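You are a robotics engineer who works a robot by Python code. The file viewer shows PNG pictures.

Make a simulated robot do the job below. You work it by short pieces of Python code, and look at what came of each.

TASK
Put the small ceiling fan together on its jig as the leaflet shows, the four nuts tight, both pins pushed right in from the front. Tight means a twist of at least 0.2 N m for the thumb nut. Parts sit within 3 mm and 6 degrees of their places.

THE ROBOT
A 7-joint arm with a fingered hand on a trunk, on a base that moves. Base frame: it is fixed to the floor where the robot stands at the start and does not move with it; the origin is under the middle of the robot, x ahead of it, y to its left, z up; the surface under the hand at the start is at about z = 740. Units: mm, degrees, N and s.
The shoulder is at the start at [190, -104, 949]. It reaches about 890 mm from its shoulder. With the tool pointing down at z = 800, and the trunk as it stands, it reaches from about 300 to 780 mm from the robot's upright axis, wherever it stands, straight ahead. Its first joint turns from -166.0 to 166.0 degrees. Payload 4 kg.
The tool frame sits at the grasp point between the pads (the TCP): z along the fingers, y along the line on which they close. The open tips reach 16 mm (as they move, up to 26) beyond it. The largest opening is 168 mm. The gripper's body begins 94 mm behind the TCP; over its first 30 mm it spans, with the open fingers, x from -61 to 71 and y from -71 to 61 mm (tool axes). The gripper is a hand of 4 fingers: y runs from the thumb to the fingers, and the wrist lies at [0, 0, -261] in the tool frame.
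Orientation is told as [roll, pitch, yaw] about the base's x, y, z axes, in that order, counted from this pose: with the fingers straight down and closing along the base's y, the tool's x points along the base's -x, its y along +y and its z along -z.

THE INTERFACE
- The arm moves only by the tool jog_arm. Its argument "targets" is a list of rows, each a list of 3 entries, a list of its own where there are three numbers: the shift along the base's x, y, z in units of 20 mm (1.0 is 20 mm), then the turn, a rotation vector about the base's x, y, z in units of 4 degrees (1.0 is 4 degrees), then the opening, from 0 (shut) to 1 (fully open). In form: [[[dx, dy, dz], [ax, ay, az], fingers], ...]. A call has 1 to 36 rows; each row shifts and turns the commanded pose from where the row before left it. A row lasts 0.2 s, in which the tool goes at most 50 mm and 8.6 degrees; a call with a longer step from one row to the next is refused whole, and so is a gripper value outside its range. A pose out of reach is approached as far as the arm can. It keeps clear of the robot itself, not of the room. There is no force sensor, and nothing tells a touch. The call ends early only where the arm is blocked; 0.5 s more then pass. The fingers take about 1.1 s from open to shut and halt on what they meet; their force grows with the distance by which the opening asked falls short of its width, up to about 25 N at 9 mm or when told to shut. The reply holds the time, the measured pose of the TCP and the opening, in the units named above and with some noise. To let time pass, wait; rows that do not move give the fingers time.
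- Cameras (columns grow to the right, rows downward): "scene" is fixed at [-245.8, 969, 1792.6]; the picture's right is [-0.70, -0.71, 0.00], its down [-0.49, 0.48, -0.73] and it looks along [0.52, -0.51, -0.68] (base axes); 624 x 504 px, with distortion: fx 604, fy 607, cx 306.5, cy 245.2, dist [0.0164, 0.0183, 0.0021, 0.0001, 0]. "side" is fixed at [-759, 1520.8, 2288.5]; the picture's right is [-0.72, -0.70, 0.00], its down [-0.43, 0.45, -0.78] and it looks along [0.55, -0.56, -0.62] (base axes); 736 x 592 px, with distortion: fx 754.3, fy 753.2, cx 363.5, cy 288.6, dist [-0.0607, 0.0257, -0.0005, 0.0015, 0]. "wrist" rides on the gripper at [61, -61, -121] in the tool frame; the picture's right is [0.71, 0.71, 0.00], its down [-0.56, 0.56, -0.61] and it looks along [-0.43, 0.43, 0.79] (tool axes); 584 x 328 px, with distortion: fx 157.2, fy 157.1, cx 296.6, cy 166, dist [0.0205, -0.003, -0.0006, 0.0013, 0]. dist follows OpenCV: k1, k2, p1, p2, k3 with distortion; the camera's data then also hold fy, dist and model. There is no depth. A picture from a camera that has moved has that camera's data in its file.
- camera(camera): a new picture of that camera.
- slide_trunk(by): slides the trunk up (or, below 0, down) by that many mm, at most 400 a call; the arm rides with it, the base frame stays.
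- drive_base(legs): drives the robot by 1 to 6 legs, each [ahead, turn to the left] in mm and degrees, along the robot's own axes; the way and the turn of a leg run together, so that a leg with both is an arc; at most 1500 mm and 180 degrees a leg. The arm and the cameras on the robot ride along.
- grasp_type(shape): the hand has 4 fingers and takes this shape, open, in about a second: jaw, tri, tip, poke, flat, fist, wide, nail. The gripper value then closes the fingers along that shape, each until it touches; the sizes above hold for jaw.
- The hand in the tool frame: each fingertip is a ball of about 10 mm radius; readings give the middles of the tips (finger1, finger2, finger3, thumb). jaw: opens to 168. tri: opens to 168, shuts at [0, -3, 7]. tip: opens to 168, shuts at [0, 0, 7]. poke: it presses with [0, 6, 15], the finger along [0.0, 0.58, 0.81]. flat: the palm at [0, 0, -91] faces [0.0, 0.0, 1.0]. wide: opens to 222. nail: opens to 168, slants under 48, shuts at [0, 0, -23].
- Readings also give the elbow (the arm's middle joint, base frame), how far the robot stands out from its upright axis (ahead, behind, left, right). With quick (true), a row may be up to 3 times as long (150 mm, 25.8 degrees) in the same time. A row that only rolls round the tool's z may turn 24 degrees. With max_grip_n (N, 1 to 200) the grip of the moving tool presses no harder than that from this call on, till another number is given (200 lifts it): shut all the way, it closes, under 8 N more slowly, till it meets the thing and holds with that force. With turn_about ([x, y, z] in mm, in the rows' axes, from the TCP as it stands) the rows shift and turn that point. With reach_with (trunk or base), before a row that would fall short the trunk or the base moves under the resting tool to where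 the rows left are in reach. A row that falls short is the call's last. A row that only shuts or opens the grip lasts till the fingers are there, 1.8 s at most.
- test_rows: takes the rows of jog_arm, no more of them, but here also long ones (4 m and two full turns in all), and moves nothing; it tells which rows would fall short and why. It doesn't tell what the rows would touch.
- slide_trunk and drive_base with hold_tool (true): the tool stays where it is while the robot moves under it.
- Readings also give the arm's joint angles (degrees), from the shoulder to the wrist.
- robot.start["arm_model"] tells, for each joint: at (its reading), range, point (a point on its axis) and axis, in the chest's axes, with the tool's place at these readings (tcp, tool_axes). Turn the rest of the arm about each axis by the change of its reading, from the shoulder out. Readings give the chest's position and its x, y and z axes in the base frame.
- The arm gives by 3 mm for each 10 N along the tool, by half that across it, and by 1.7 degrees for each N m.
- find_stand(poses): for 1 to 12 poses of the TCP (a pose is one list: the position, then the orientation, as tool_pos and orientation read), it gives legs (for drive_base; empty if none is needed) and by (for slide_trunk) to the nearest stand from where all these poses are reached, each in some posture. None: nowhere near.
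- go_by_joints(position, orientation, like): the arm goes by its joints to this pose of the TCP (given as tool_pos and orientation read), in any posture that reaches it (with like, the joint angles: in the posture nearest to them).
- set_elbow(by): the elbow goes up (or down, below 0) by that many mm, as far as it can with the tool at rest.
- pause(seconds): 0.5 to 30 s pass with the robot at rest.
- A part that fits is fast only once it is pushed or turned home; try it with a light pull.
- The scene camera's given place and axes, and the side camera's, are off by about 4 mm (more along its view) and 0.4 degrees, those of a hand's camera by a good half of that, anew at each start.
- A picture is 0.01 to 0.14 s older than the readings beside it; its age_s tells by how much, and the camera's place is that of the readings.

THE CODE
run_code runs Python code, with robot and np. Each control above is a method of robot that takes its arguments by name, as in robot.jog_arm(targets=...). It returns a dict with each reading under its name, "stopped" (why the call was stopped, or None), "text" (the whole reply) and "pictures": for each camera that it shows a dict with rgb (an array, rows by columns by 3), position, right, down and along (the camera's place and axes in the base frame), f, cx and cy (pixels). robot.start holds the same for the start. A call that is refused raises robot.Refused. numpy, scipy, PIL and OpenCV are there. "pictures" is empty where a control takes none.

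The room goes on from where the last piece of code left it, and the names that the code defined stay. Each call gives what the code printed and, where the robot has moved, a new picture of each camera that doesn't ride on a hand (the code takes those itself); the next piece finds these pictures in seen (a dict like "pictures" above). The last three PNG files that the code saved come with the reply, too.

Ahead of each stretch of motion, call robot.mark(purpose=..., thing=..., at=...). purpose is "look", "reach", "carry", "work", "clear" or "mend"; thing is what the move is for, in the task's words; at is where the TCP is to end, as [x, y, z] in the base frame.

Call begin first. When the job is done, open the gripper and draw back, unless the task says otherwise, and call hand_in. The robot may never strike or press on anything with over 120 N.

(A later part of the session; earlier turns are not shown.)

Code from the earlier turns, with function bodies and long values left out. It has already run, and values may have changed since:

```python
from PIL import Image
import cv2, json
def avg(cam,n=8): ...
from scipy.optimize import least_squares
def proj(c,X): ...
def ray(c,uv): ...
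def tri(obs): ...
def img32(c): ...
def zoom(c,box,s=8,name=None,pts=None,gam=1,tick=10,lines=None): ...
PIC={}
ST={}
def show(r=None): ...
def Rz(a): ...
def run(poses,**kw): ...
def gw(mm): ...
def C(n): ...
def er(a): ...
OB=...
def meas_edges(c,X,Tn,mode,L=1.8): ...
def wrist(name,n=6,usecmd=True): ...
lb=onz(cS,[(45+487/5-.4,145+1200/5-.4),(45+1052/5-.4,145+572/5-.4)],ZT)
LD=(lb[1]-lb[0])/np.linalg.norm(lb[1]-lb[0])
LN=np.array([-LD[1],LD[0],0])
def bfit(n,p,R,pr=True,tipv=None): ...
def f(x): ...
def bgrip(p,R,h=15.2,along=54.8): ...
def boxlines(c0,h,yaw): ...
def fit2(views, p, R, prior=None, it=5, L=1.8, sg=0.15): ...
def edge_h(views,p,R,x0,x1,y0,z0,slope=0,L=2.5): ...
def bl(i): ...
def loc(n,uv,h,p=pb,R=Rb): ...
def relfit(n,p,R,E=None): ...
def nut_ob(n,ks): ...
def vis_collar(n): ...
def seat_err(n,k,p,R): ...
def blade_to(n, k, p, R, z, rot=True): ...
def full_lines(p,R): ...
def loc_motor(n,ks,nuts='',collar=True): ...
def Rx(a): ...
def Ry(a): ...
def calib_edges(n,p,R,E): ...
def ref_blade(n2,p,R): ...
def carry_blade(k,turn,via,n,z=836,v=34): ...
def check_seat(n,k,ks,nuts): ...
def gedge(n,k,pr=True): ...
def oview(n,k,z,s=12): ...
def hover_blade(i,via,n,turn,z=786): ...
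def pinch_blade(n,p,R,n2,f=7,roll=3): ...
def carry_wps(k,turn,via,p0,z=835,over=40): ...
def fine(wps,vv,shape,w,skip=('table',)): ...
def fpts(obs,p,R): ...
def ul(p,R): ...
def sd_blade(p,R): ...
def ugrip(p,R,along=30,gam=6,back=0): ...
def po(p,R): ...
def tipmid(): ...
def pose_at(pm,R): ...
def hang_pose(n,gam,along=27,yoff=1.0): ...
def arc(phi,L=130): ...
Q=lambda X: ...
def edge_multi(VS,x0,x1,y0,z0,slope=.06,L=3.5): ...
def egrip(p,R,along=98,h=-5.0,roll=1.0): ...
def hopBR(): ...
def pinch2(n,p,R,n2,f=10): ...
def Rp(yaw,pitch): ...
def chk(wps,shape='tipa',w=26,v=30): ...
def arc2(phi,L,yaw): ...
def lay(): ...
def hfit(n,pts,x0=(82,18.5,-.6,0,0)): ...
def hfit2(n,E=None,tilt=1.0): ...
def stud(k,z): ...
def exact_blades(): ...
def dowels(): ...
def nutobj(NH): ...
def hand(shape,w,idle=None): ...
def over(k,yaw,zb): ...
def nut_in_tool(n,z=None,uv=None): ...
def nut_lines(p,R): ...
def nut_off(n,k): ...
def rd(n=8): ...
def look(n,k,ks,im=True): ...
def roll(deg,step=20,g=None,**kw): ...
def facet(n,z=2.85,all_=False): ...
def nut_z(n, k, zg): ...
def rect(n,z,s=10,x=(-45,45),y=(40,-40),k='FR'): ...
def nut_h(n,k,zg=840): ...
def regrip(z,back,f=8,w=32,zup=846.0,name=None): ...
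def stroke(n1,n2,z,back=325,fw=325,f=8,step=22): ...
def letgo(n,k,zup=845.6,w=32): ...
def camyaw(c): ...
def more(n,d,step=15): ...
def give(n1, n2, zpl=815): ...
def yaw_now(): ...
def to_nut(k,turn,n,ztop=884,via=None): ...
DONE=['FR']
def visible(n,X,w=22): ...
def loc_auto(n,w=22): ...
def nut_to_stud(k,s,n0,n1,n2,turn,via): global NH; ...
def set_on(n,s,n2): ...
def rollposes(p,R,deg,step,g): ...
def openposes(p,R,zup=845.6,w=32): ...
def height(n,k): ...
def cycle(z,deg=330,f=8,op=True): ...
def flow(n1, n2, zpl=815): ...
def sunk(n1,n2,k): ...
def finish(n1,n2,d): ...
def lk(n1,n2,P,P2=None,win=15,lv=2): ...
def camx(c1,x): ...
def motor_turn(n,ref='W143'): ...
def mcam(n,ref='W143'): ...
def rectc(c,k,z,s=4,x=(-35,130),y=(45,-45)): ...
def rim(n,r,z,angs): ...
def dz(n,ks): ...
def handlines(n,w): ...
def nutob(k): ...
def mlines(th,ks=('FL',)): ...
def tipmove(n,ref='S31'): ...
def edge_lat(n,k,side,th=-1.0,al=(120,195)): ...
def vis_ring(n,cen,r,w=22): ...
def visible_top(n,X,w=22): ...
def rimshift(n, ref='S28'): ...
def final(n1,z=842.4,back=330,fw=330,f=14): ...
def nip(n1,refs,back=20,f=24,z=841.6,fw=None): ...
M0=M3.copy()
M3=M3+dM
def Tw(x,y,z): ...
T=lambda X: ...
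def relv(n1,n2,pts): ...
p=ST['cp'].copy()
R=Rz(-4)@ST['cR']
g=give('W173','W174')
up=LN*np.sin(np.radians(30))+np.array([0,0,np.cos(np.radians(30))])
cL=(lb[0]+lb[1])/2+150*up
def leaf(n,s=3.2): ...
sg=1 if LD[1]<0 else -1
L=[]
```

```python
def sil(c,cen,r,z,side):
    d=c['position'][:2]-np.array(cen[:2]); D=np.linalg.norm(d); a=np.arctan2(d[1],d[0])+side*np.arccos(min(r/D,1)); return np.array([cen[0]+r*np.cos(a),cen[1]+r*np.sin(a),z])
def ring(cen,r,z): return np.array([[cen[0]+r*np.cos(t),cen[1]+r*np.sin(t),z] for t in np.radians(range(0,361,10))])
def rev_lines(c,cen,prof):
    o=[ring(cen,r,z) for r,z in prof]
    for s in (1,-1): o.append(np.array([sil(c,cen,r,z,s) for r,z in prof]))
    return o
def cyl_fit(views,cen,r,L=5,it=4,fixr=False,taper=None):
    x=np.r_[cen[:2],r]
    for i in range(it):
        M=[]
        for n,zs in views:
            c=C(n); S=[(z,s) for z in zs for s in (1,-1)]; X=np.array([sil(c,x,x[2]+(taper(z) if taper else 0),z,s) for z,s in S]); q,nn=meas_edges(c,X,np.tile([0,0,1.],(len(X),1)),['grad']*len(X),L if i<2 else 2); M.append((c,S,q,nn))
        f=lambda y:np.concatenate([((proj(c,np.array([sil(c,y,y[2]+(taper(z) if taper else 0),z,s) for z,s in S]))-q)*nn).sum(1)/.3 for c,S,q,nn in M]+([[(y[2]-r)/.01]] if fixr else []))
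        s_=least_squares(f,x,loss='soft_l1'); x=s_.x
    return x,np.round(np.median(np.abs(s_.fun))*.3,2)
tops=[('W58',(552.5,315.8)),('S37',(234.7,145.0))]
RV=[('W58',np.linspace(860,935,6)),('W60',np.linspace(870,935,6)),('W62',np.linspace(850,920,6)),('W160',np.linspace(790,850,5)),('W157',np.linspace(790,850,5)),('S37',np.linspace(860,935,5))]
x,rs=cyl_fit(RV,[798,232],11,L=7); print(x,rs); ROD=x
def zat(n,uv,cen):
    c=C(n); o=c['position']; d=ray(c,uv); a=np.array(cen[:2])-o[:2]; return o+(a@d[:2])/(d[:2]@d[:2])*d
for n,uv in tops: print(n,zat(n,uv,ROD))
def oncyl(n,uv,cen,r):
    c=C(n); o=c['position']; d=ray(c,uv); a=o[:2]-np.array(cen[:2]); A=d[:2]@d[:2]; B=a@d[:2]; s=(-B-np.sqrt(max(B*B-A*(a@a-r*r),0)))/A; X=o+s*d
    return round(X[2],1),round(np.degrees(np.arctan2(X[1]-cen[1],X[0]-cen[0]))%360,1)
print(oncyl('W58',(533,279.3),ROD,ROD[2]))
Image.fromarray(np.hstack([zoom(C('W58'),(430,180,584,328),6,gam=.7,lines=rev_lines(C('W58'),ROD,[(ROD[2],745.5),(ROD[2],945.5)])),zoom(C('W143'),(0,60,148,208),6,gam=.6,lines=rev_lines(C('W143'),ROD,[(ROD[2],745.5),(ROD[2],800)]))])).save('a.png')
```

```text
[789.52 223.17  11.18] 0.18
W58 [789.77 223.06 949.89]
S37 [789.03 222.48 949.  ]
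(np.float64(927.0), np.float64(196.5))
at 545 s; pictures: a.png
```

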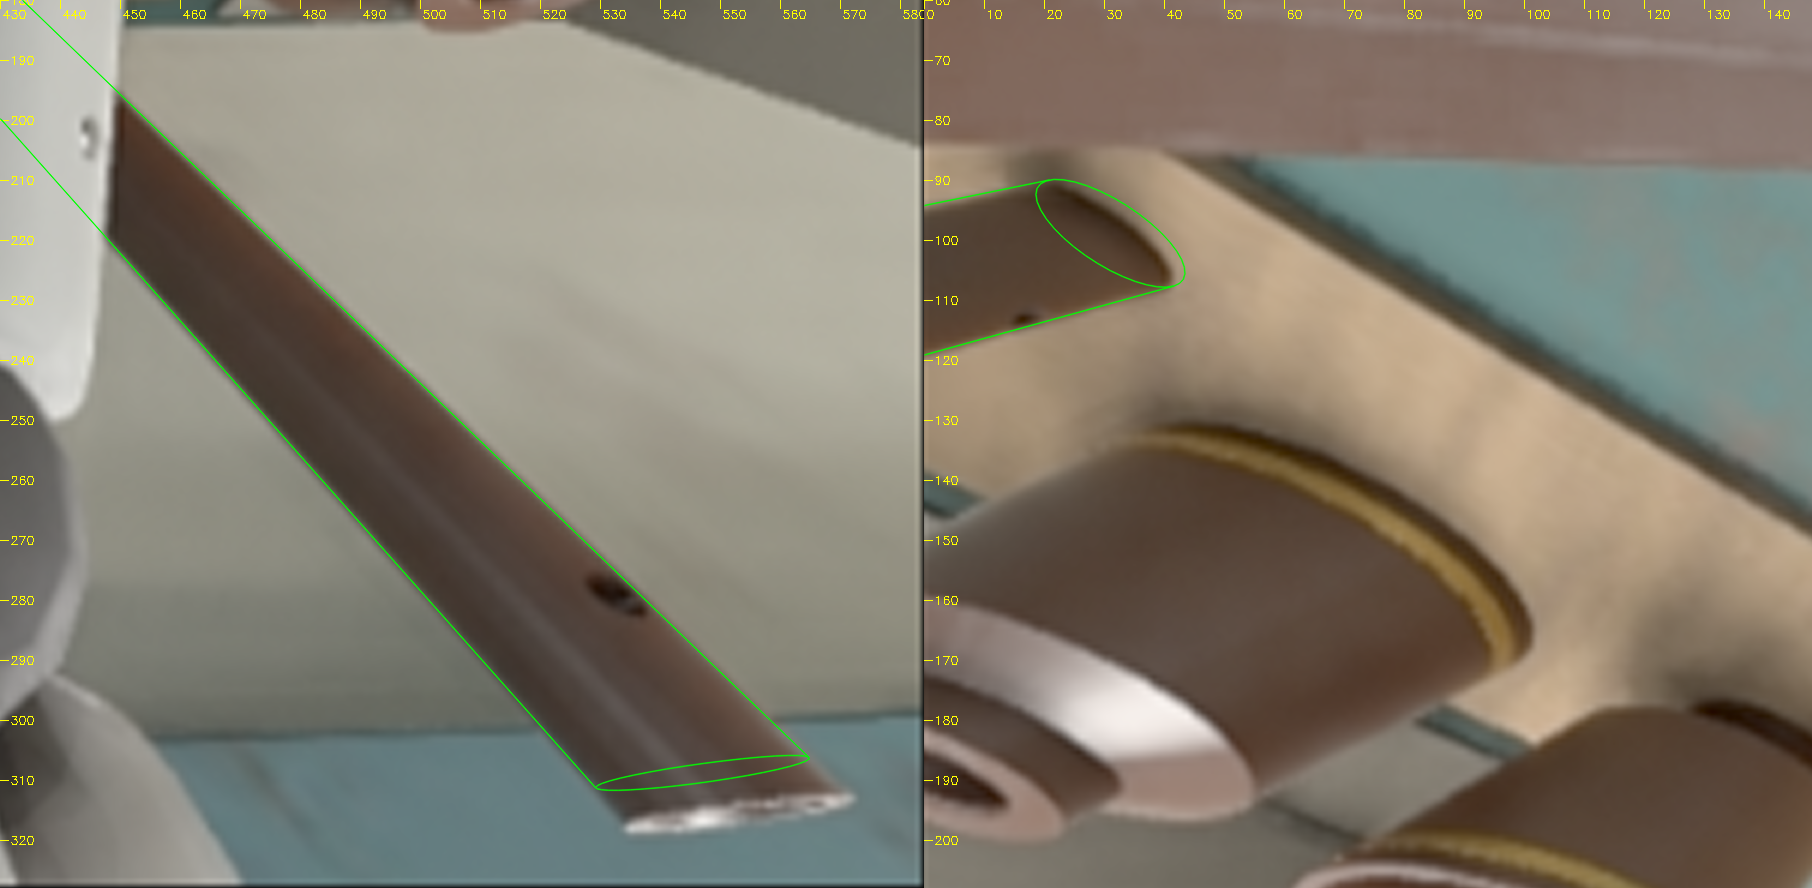

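```python
print('rod low hole',oncyl('W143',(16.8,113.2),ROD,11.1),'base',[oncyl('W143',u,ROD,11.1) for u in ((30,95),(36,99.5),(40,104))])
L=[]
for n in PIC:
    if n[0]=='W' and 'r' in PIC[n]:
        c=C(n); 
        for az in (196.66,16.66):
            X=M0+8*er(az)+[0,0,855]; d=c['position']-X; D=np.linalg.norm(d); f=d@er(az)/D
            if f>.35 and -d@c['along']>20:
                uv=proj(c,X)
                if 10<uv[0]<574 and 6<uv[1]<240 and visible_top(n,X+3*er(az),30): L.append((round(D/f),n,az,round(f,2),uv.round().astype(int).tolist()))
L.sort(); print(L[:14])
def unwrap(n,cen,r,az,zr,s=14,ar=60):
    c=C(n); A=np.radians(az+np.arange(-ar,ar,57.3/r/s)); Z=np.arange(zr[1],zr[0],-1/s); AA_,ZZ=np.meshgrid(A,Z)
    W=np.stack([cen[0]+r*np.cos(AA_),cen[1]+r*np.sin(AA_),ZZ],-1); uv=proj(c,W).astype(np.float32); a=cv2.remap(img32(c),uv[...,0],uv[...,1],cv2.INTER_CUBIC)
    a=(255*(np.clip(a,0,255)/255)**.7).astype(np.uint8).copy()
    for z in range(int(np.ceil(zr[0]/5)*5),int(zr[1]),5): y=int((zr[1]-z)*s); cv2.line(a,(0,y),(10,y),(255,255,0),1); cv2.putText(a,str(z),(12,y+4),0,.4,(255,255,0),1)
    cv2.line(a,(a.shape[1]//2,0),(a.shape[1]//2,40),(0,255,0),1); cv2.putText(a,n,(40,14),0,.5,(0,255,255),1); return a
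sel=[];seen_=set()
for _,n,az,f,uv in L:
    key=(tuple(np.round(C(n)['position']/25)),az)
    if key not in seen_: seen_.add(key); sel.append((n,az))
Image.fromarray(np.hstack([unwrap(n,M0 if int(n[1:])<151 else M3,7.9,az,(832,878)) for n,az in sel[:7]])).save('a.png')
```

```text
rod low hole (np.float64(771.3), np.float64(193.1)) base [(np.float64(749.1), np.float64(280.0)), (np.float64(748.9), np.float64(250.0)), (np.float64(748.5), np.float64(219.1))]
[(190, 'W93', 16.66, np.float64(0.66), [109, 28]), (197, 'W92', 16.66, np.float64(0.65), [116, 30]), (233, 'W70', 196.66, np.float64(0.58), [128, 20]), (233, 'W71', 196.66, np.float64(0.58), [132, 22]), (233, 'W91', 16.66, np.float64(0.6), [140, 28]), (251, 'W69', 196.66, np.float64(0.56), [139, 27]), (256, 'W75', 16.66, np.float64(0.55), [144, 26]), (259, 'W65', 196.66, np.float64(0.55), [145, 25]), (287, 'W154', 16.66, np.float64(0.48), [367, 120]), (359, 'W172', 16.66, np.float64(0.52), [292, 213]), (368, 'W167', 16.66, np.float64(0.51), [294, 211]), (369, 'W168', 16.66, np.float64(0.51), [293, 211]), (370, 'W170', 16.66, np.float64(0.51), [293, 210]), (374, 'W169', 16.66, np.float64(0.5), [292, 211])]
at 545 s; pictures: a.png
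```

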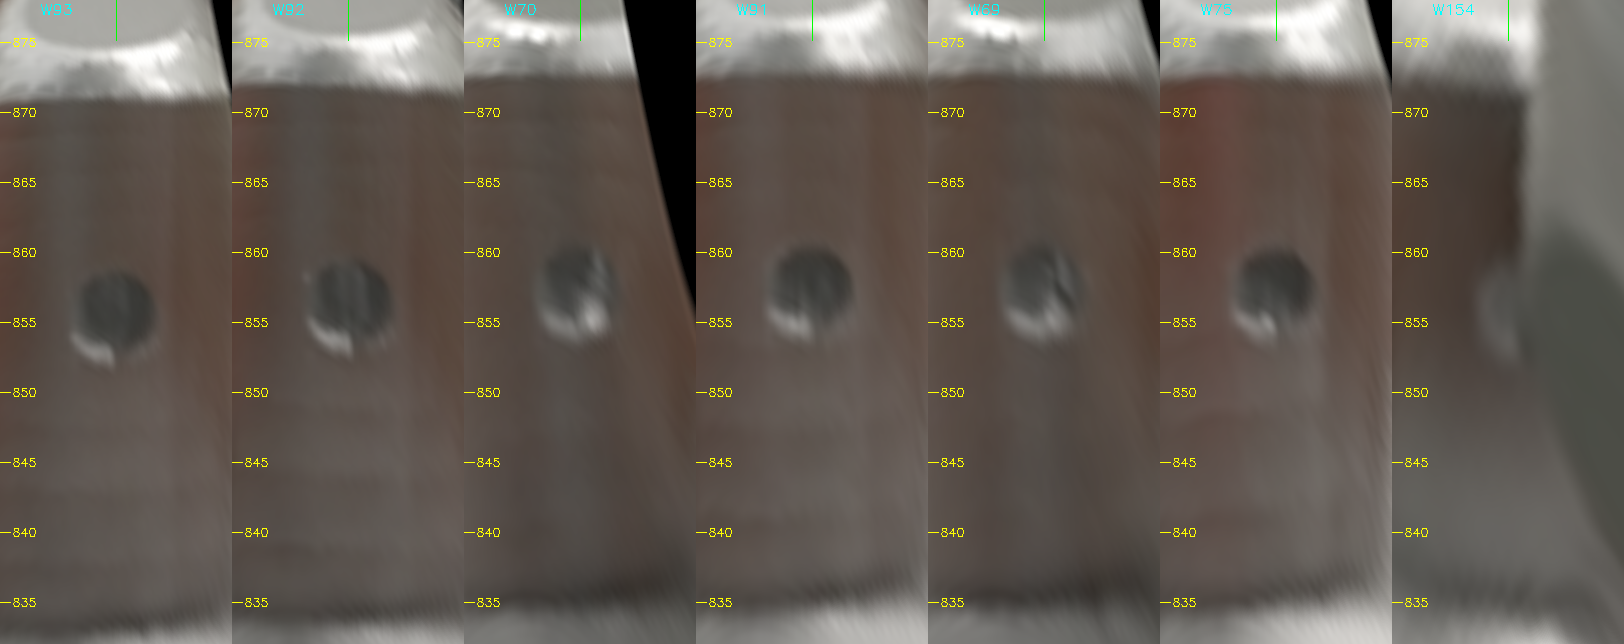

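```python
Image.fromarray(np.vstack([np.hstack([zoom(C('W152'),(440,0,584,110),6,gam=.7),zoom(C('W43'),(440,10,584,120),6,gam=.7)]),np.hstack([zoom(C('W144'),(40,110,184,220),6,gam=.7),zoom(C('W150'),(200,0,344,110),6,gam=.7)])])).save('a.png')
Image.fromarray(np.hstack([zoom(C('W45'),(70,180,200,290),7,gam=.7),zoom(C('W42'),(400,170,530,280),7,gam=.7)])).save('b.png')
for n in ['W152','W43','W144','W150','W45','W42','W50','W51','W52']: print(n,C(n)['position'].round(),proj(C(n),np.array([556.5,142.5,779])).round(),proj(C(n),np.array([547.5,173,779])).round())
```

```text
W152 [567.  36. 904.] [474.  35.] [537.  20.]
W43 [568.  25. 880.] [511.  70.] [575.  65.]
W144 [720. -77. 959.] [125. 159.] [105. 161.]
W150 [572. 123. 941.] [266.  23.] [228. -23.]
W45 [341. 304. 879.] [120. 231.] [147. 230.]
W42 [ 444. -125.  906.] [438. 225.] [459. 227.]
W50 [324. 217. 975.] [254. 197.] [270. 194.]
W51 [328. 217. 917.] [246. 224.] [265. 221.]
W52 [328. 215. 896.] [239. 237.] [260. 234.]
at 545 s; pictures: a.png, b.png
```

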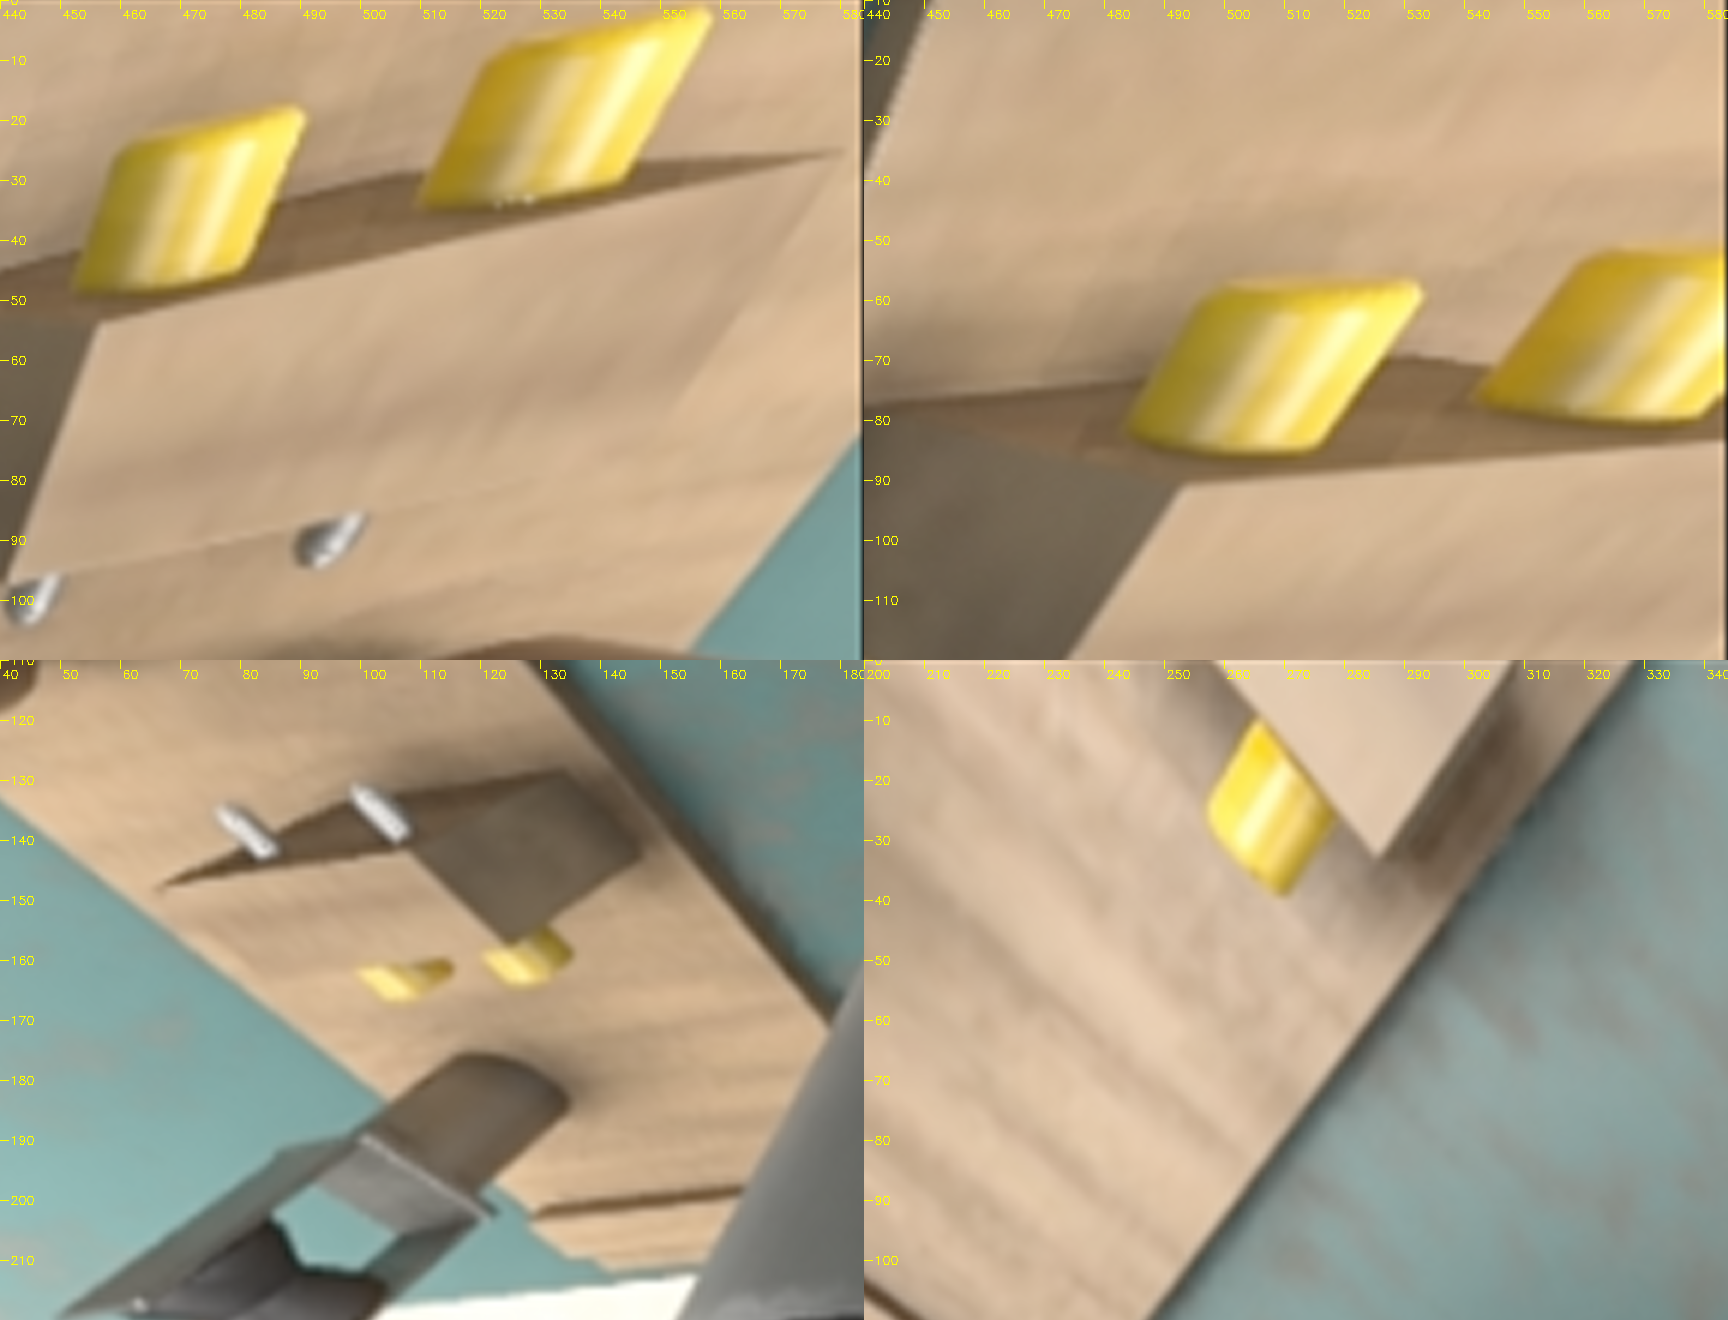

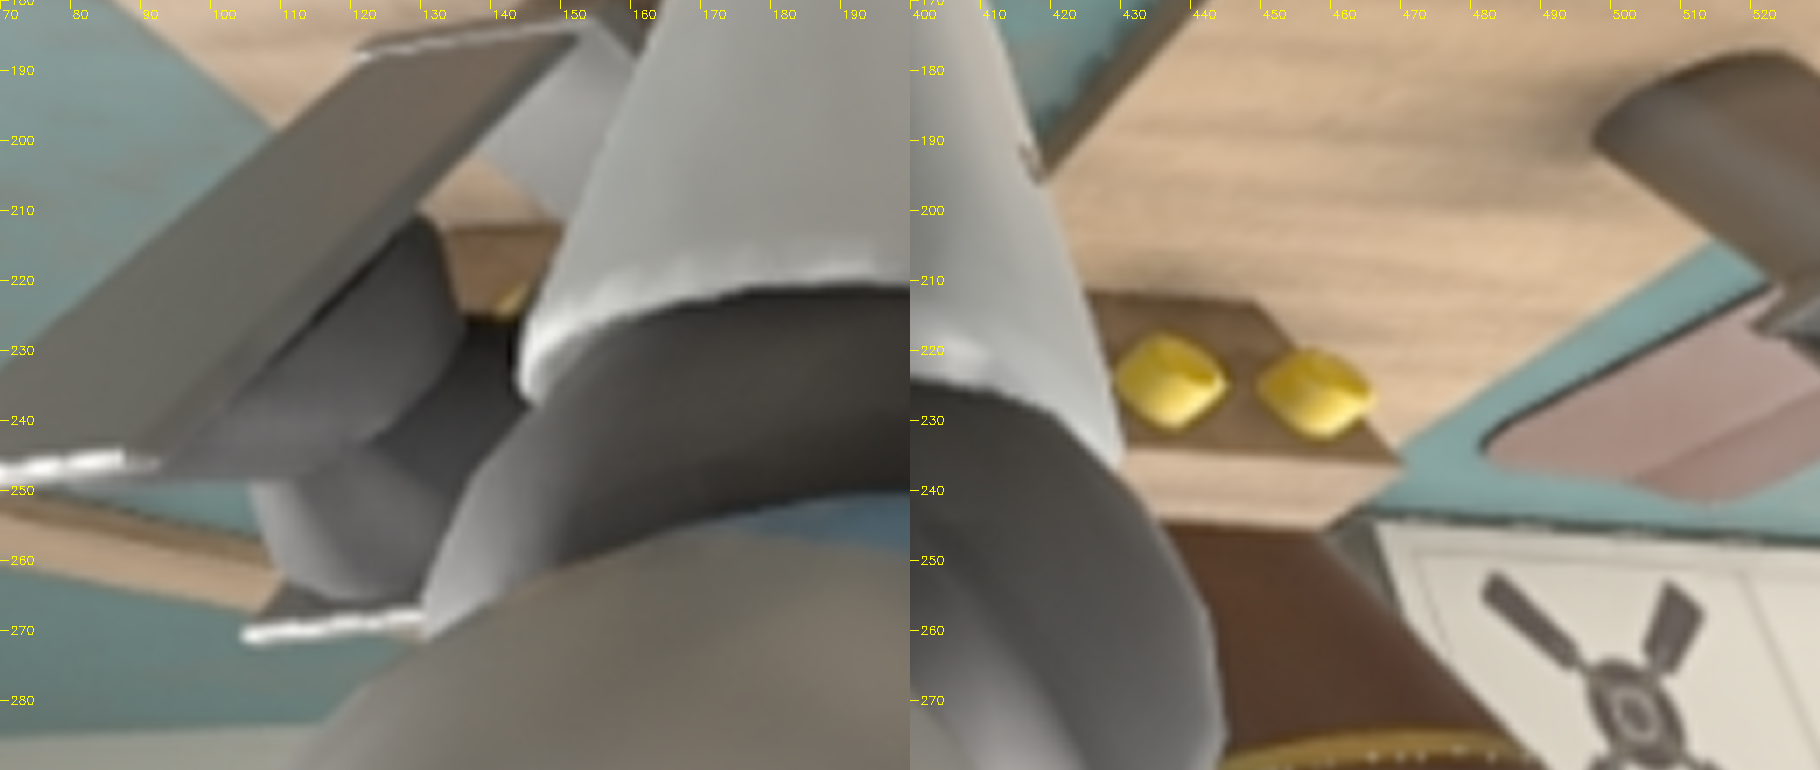

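```python
def tr(*o): X,r=tri([(C(n),np.array(uv,float)) for n,uv in o]); print(X,T(X),np.abs(r).max()); return X
bFR=tr(('W152',(456.3,53.7)),('W43',(493.3,90.7)),('W150',(285.7,33)),('W144',(125,157.5)))
bFL=tr(('W152',(580,25)),('W42',(470.5,236)))
bBR=tr(('W144',(108,141.5)),('W152',(441,97.5)))
t1=tr(('W144',(99.3,131.8)),('W152',(443,103)))
t2=tr(('W144',(77,134.8)),('W152',(491,93)))
def hcyl(c,p,u,r,s0,s1):
    u=np.array(u,float); a=np.cross(u,[0,0,1.]); a/=np.linalg.norm(a); b=np.cross(a,u)
    o=[np.array([p+s*u+r*(np.cos(t)*a+np.sin(t)*b) for t in np.radians(range(0,361,15))]) for s in (s0,s1)]
    d=c['position']-p; d=d-(d@u)*u; D=np.linalg.norm(d); d/=D; e=np.cross(u,d)
    for sg_ in (1,-1): w=r*(d*r/D+sg_*e*np.sqrt(1-(r/D)**2)); o.append(np.array([p+s0*u+w,p+s1*u+w]))
    return o
def pin_lines(c,p,u,PD=None):
    PD=PD or PIN; return hcyl(c,p,u,PD['r'],-PD['h'],0)+hcyl(c,p,u,PD['rs'],0,PD['L'])
def head_fit(views,p,az,r,h,it=4,L=3):
    # p: centre of the head's under side
    x=np.r_[p,r,h]; u=er(az)
    def pts(c,x):
        ls=hcyl(c,x[:3],u,x[3],-x[4],0); X=[];Tn=[]
        for l in ls[2:]:
            for f in (.15,.3,.45,.6): X.append(l[0]+f*(l[1]-l[0])); Tn.append(u)
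        d=c['position']-x[:3]; d-=(d@u)*u; d/=np.linalg.norm(d); e=np.cross(u,d); front=(c['position']-x[:3]+x[4]*u)@u<0
        for t in np.radians([-50,-25,0,25,50]):
            w=np.cos(t)*d+np.sin(t)*e; X.append(x[:3]-x[4]*u+(-1 if front else 1)*(x[3]-.2)*w); Tn.append(np.cross(u,w))
            if (c['position']-x[:3])@u<0: X.append(x[:3]+x[3]*w); Tn.append(np.cross(u,w))
        return np.array(X),np.array(Tn)
    for i in range(it):
        M=[]
        for n in views:
            c=C(n); X,Tn=pts(c,x); q,nn=meas_edges(c,X,Tn,['grad']*len(X),L if i<2 else 1.8); M.append((c,q,nn,(c['position']-x[:3])@u<0))
        s=least_squares(lambda y:np.concatenate([((proj(c,pts(c,y)[0])[:len(q)]-q)*nn).sum(1)/.3 for c,q,nn,_ in M]),x,loss='soft_l1'); x=s.x
    print(x,np.median(np.abs(s.fun))*.3); return x
x1=head_fit(['W152','W153','W43','W42','W150'],np.array([556.5,142.5,779])+7*er(16.66),16.66,8,14)
x2=head_fit(['W152','W153','W42'],np.array([547.5,173,779])+7*er(16.66),16.66,8,14)
print((t1-x1[:3])@Rz(16.66),(t2-x2[:3])@Rz(16.66),(bFR-x1[:3])@Rz(16.66),(bBR-x1[:3])@Rz(16.66),(bFL-x2[:3])@Rz(16.66))
PIN=dict(r=x1[3],h=x1[4],rs=2.5,L=(t1-x1[:3])@er(16.66))
Image.fromarray(np.hstack([zoom(C(n),b,6,gam=.7,lines=pin_lines(C(n),x1[:3],er(16.66))+pin_lines(C(n),x2[:3],er(16.66))) for n,b in (('W152',(430,0,574,110)),('W144',(40,110,184,220)))])).save('a.png')
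```

```text
[566.65 130.25 789.07] [-54.6 279.3 789.1] 0.98
[549.11 186.8  789.25] [-55.2 338.5 789.2] 0.06
[589.95 138.14 788.37] [-30.  280.2 788.4] 0.34
[595.87 152.08 778.29] [-20.4 291.9 778.3] 0.49
[586.61 183.27 777.17] [-20.3 324.4 777.2] 0.55
[562.69 144.65 777.79   7.77  11.97] 0.6772852739452251
[553.97 176.87 776.87   8.19  11.37] 0.8961444357958238
[33.92 -2.39  0.51] [33.11 -3.22  0.3 ] [ -0.34 -14.93  11.29] [ 24.25 -14.04  10.58] [-1.81 10.91 12.38]
at 545 s; pictures: a.png
```

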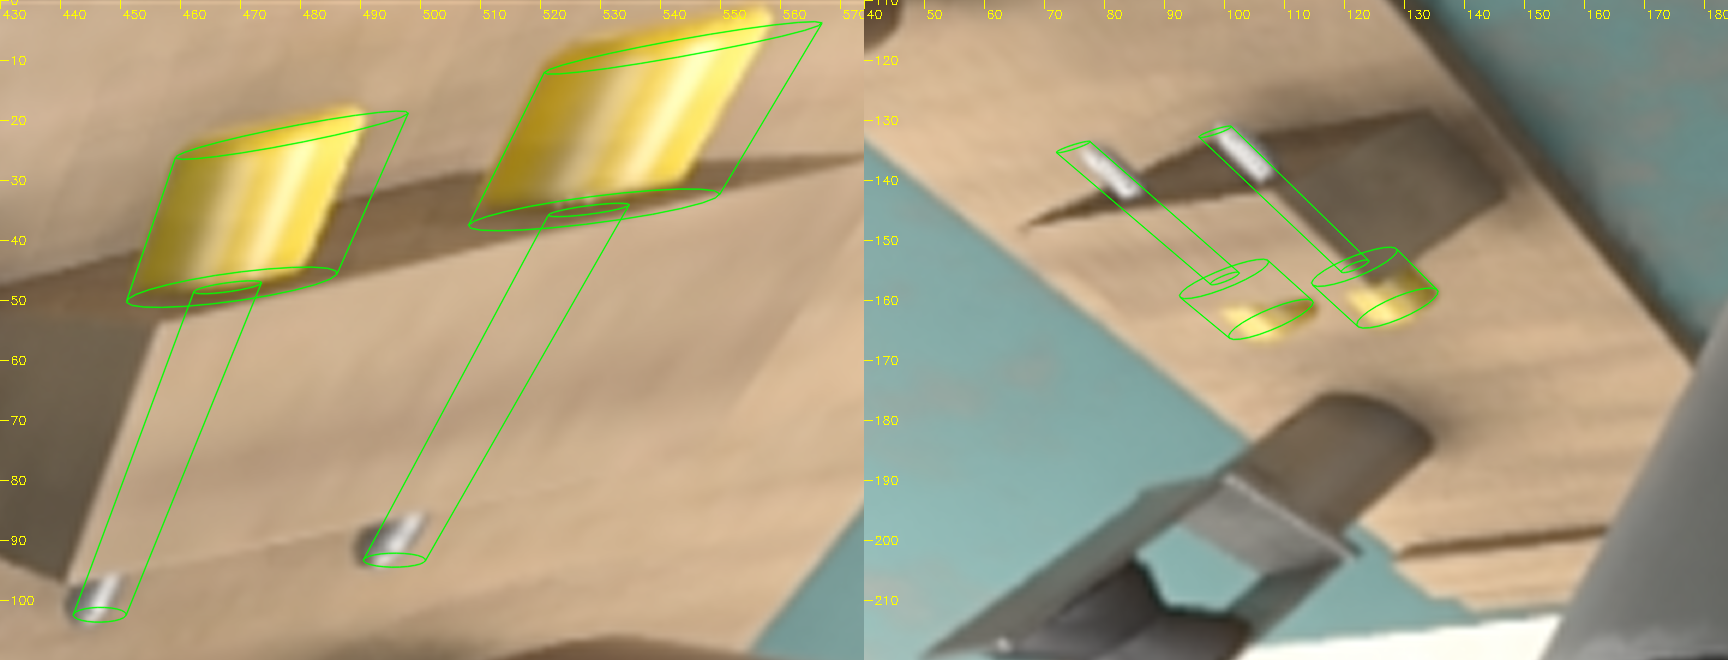

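```python
P1=np.r_[Tw(-54.8,291.9,0)[:2],778.5]; P2=np.r_[Tw(-54.8,324.4,0)[:2],778.5]; PIN=dict(r=6.9,h=12.,rs=2.5,L=34.5)
cl=tr(('W58',(520.3,173)),('W160',(95.3,226.5)),('S37',(238.6,205.2)))
def ringfit(views,cen,r,z,it=4,L=3):
    x=np.r_[cen[:2],r,z]
    for i in range(it):
        M=[]
        for n,A in views:
            c=C(n); A=np.array(A,float); N=np.c_[np.cos(np.radians(A)),np.sin(np.radians(A)),0*A]; X=np.r_[x[:2],x[3]]+x[2]*N; q,nn=meas_edges(c,X,np.c_[-N[:,1],N[:,0],0*A],['grad']*len(A),L if i<2 else 1.6); M.append((c,N,q,nn))
        s=least_squares(lambda y:np.concatenate([((proj(c,np.r_[y[:2],y[3]]+y[2]*N)-q)*nn).sum(1)/.3 for c,N,q,nn in M]),x,loss='soft_l1'); x=s.x
    print(x.round(2),round(np.median(np.abs(s.fun))*.3,2)); return x
ALL=range(0,360,15)
nk=ringfit([('W58',ALL),('W160',ALL),('W152',ALL),('W140',range(180,360,15))],cl,20,cl[2])
cu=ringfit([('W140',ALL),('W143',ALL),('W134',ALL),('S37',ALL)],np.array([638,240.]),37,825,L=6)
profL=[(38,749),(35,812),(20,823),(20,nk[3]),(12,nk[3])]; profU=[(20,749),(20,757),(33,765),(38,cu[3])]
Image.fromarray(np.vstack([np.hstack([zoom(C('W160'),(60,160,180,250),7,gam=.7,lines=rev_lines(C('W160'),nk,profL)),zoom(C('W140'),(40,160,160,250),7,gam=.7,lines=rev_lines(C('W140'),cu,profU))]),np.hstack([zoom(C('W152'),(440,200,560,290),7,gam=.7,lines=rev_lines(C('W152'),nk,profL)+rev_lines(C('W152'),cu,profU)),zoom(C('W134'),(0,175,120,265),7,gam=.7,lines=rev_lines(C('W134'),nk,profL)+rev_lines(C('W134'),cu,profU))])])).save('a.png')
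```

```text
[721.87 276.65 825.84] [136.  375.1 825.8] 0.83
[722.06 277.81  21.23 826.84] 0.29
[631.3  239.36  38.3  826.71] 0.24
at 545 s; pictures: a.png
```

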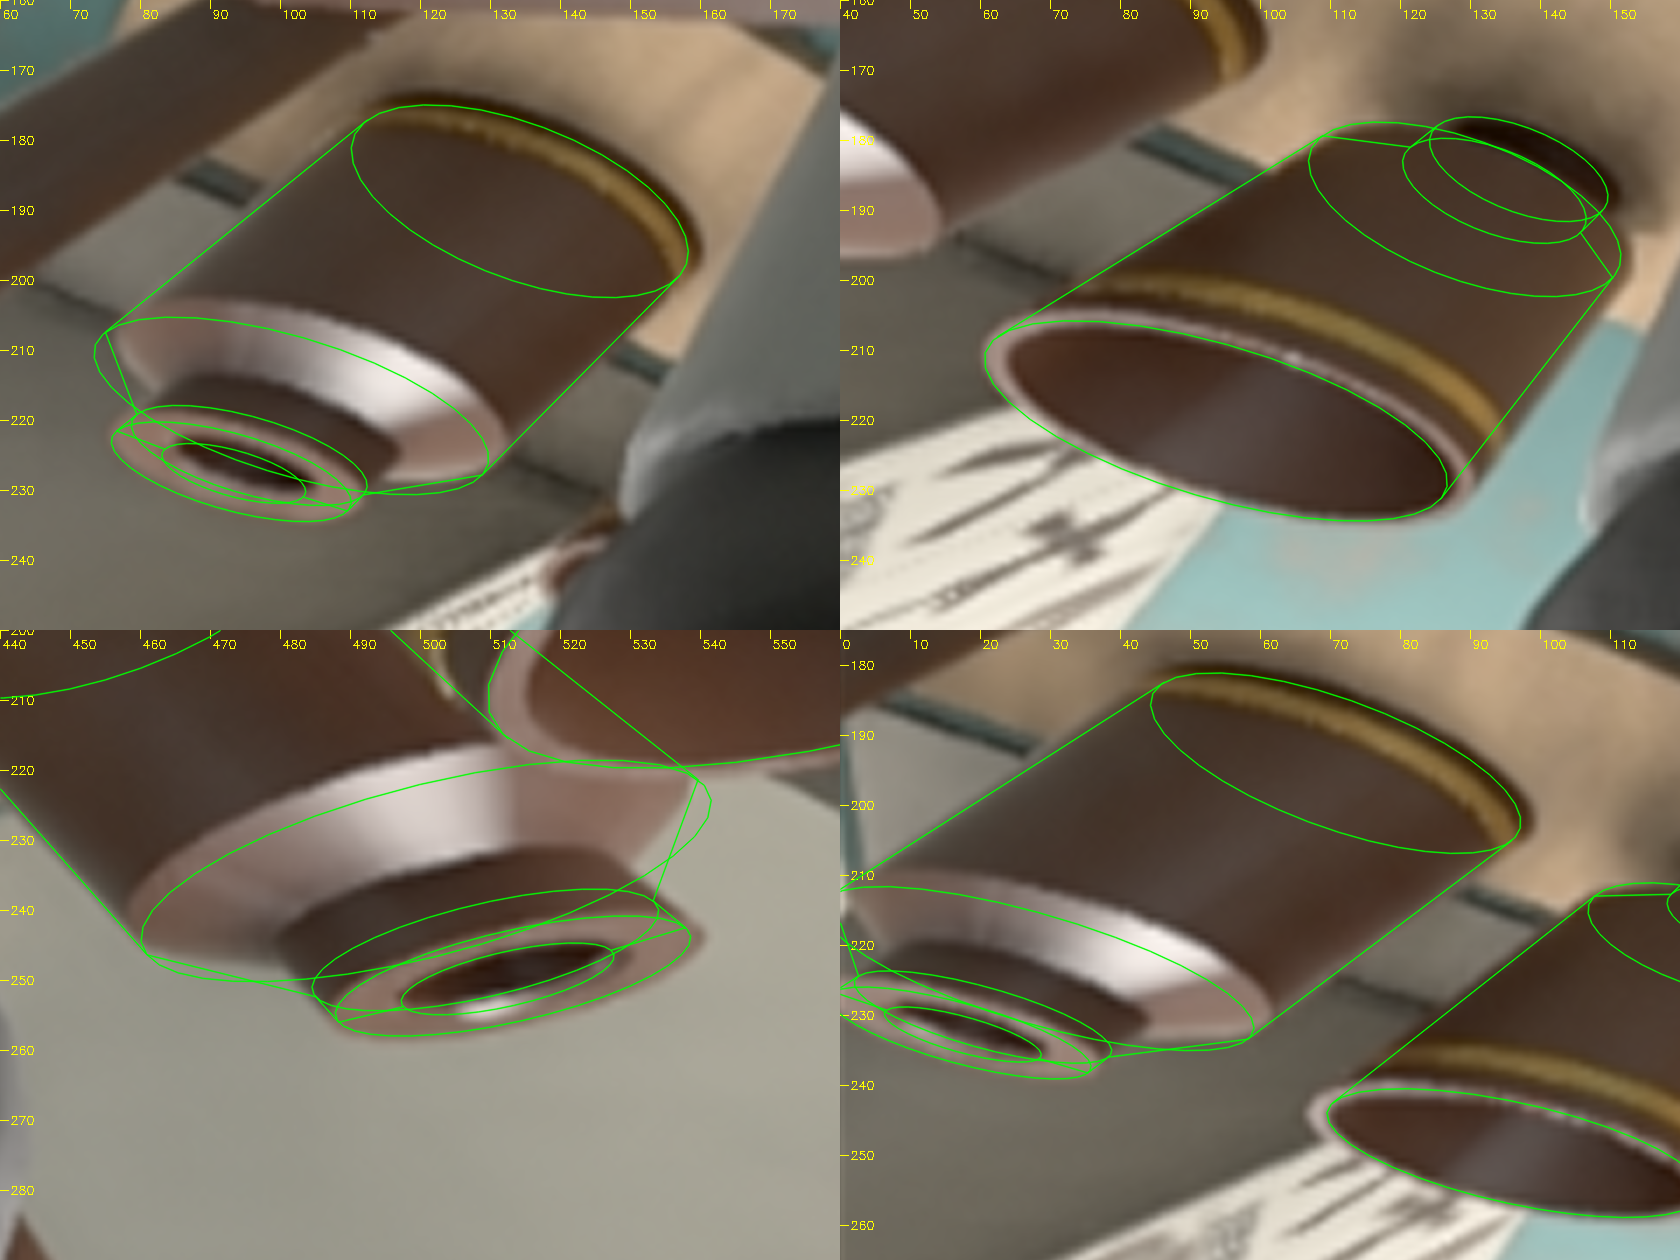

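```python
import inspect
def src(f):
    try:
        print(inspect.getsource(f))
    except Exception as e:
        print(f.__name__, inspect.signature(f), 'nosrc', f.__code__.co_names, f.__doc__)
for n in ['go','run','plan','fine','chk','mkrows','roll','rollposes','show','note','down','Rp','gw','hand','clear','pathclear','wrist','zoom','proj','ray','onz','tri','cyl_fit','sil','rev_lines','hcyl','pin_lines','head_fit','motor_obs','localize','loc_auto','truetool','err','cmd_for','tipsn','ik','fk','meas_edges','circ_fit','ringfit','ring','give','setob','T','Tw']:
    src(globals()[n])
print({k:(v if k not in('r',) else '...') for k,v in ST.items()})
print(OB)
```

```text
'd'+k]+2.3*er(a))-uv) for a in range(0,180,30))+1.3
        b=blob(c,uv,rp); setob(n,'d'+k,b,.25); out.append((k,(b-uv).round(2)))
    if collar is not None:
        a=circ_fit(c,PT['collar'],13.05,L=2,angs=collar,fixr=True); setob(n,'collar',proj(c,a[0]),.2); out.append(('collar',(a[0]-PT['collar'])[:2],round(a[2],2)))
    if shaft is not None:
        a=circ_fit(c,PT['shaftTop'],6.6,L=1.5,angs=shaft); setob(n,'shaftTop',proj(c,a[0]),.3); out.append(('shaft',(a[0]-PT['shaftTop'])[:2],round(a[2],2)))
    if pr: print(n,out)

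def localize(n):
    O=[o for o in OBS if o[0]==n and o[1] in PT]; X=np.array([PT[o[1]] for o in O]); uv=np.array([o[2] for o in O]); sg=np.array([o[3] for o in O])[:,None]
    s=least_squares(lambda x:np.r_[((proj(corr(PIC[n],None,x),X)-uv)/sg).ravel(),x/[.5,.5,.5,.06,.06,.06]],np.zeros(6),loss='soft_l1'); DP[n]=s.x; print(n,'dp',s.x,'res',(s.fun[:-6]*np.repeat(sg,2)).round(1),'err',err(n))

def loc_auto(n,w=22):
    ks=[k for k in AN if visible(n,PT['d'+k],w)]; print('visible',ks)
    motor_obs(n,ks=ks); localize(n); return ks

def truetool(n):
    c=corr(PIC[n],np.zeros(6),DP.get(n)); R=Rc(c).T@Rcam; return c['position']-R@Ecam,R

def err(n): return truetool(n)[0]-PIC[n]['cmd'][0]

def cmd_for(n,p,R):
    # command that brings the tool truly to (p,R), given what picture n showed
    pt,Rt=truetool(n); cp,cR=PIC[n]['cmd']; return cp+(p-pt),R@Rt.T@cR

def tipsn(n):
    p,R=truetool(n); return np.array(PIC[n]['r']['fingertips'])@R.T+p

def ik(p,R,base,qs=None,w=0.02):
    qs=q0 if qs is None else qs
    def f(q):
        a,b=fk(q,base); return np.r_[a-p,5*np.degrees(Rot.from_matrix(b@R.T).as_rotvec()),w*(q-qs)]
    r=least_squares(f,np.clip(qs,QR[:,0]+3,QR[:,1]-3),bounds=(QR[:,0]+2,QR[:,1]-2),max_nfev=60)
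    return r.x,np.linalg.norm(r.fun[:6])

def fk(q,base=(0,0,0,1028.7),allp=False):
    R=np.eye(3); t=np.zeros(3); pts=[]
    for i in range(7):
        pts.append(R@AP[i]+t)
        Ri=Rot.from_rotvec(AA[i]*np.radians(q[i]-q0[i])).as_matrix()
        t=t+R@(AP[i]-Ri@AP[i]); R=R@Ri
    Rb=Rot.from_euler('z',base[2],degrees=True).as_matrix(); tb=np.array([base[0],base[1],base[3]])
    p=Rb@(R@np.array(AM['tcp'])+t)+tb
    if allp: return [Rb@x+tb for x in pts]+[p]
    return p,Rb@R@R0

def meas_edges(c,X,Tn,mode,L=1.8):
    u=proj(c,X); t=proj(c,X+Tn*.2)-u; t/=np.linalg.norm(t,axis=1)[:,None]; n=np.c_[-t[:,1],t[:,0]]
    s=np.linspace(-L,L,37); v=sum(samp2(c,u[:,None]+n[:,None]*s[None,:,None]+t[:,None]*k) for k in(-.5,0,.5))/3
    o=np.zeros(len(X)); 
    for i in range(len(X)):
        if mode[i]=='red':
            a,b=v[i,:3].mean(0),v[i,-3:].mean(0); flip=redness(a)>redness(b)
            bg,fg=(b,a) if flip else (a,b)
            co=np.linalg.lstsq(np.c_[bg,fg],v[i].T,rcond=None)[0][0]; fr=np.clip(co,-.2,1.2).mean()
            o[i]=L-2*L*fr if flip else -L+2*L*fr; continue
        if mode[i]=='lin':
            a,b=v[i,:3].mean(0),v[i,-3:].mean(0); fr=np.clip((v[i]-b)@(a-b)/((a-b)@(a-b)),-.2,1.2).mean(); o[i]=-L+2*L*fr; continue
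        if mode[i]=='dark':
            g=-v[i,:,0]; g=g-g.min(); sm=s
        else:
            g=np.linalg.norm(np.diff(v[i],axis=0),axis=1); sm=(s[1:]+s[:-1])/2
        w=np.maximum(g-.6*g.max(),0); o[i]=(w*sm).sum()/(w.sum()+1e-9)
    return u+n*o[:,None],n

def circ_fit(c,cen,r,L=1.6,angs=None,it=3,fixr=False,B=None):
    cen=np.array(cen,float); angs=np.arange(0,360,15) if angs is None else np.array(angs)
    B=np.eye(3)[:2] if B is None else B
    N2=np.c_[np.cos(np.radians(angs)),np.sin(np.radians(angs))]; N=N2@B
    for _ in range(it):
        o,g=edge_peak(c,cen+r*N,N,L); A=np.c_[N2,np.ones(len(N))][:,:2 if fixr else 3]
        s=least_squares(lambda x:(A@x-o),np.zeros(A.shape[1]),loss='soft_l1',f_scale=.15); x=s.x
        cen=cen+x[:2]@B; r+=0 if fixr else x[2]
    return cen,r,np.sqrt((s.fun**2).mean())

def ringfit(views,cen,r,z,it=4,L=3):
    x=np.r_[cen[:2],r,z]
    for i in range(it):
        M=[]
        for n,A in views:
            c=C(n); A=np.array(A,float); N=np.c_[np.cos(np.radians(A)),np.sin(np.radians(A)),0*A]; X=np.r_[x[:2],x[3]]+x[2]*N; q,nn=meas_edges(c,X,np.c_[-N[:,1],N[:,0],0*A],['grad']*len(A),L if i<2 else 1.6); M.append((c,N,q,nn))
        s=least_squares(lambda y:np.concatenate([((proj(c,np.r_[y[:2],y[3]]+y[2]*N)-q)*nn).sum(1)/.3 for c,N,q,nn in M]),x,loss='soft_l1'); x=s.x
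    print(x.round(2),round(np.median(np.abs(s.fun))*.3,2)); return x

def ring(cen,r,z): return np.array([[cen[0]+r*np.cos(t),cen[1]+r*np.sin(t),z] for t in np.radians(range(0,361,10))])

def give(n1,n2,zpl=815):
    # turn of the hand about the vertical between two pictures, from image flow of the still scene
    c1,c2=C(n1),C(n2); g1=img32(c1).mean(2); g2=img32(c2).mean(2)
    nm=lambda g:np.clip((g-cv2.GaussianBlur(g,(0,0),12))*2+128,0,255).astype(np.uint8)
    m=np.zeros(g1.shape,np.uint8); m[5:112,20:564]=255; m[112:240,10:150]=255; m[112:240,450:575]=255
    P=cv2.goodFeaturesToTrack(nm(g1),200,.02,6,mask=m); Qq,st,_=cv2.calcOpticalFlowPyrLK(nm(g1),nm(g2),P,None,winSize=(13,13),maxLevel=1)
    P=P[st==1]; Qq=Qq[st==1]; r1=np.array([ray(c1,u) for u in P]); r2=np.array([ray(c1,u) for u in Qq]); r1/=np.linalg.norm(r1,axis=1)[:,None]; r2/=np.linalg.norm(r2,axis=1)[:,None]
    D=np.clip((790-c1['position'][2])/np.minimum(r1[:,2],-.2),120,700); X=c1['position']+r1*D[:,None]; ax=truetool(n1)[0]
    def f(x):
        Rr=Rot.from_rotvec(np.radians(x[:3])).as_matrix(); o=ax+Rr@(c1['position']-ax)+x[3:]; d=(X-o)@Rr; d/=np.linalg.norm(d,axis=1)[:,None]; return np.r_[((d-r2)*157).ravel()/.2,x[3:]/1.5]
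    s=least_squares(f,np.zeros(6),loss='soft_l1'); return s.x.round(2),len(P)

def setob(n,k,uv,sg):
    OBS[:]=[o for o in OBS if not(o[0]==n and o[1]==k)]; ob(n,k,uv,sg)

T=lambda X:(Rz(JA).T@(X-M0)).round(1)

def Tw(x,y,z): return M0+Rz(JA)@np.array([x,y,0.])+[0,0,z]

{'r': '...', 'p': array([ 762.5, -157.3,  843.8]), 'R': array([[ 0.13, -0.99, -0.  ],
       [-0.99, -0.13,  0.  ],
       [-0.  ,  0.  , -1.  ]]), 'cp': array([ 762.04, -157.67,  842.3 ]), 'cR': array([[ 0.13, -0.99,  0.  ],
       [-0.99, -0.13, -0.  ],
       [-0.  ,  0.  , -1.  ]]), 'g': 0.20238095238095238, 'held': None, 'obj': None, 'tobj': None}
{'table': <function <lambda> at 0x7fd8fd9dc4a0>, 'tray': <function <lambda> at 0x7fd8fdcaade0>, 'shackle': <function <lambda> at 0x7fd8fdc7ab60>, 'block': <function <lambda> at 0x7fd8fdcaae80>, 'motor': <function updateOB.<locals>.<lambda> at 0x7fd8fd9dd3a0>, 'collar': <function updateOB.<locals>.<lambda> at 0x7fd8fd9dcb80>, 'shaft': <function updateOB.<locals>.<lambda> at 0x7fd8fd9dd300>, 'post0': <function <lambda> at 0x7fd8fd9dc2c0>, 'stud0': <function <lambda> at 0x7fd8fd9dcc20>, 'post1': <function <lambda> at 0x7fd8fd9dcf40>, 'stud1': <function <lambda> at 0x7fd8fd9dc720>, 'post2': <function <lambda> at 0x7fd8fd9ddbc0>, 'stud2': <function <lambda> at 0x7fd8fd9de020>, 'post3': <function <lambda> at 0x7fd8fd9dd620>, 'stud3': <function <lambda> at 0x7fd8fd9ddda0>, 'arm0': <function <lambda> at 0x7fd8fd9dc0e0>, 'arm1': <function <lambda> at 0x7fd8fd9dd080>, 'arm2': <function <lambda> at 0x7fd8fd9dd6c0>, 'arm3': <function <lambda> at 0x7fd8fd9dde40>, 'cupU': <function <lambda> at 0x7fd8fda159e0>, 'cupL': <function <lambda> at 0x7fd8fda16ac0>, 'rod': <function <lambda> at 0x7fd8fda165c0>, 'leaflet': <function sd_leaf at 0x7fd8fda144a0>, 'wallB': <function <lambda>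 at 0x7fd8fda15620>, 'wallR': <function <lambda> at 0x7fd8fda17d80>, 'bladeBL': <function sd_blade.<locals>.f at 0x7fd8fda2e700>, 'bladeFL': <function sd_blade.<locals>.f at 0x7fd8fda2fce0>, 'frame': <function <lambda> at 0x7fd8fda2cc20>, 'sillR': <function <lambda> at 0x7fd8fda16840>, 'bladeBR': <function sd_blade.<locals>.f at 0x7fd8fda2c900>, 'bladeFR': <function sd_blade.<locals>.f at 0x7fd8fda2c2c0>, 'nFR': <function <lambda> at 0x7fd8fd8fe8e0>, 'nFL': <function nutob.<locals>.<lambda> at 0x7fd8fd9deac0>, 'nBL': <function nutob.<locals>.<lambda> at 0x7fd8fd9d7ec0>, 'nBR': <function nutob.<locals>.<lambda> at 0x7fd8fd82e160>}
at 545 s; pictures: none, as the robot has not moved
```

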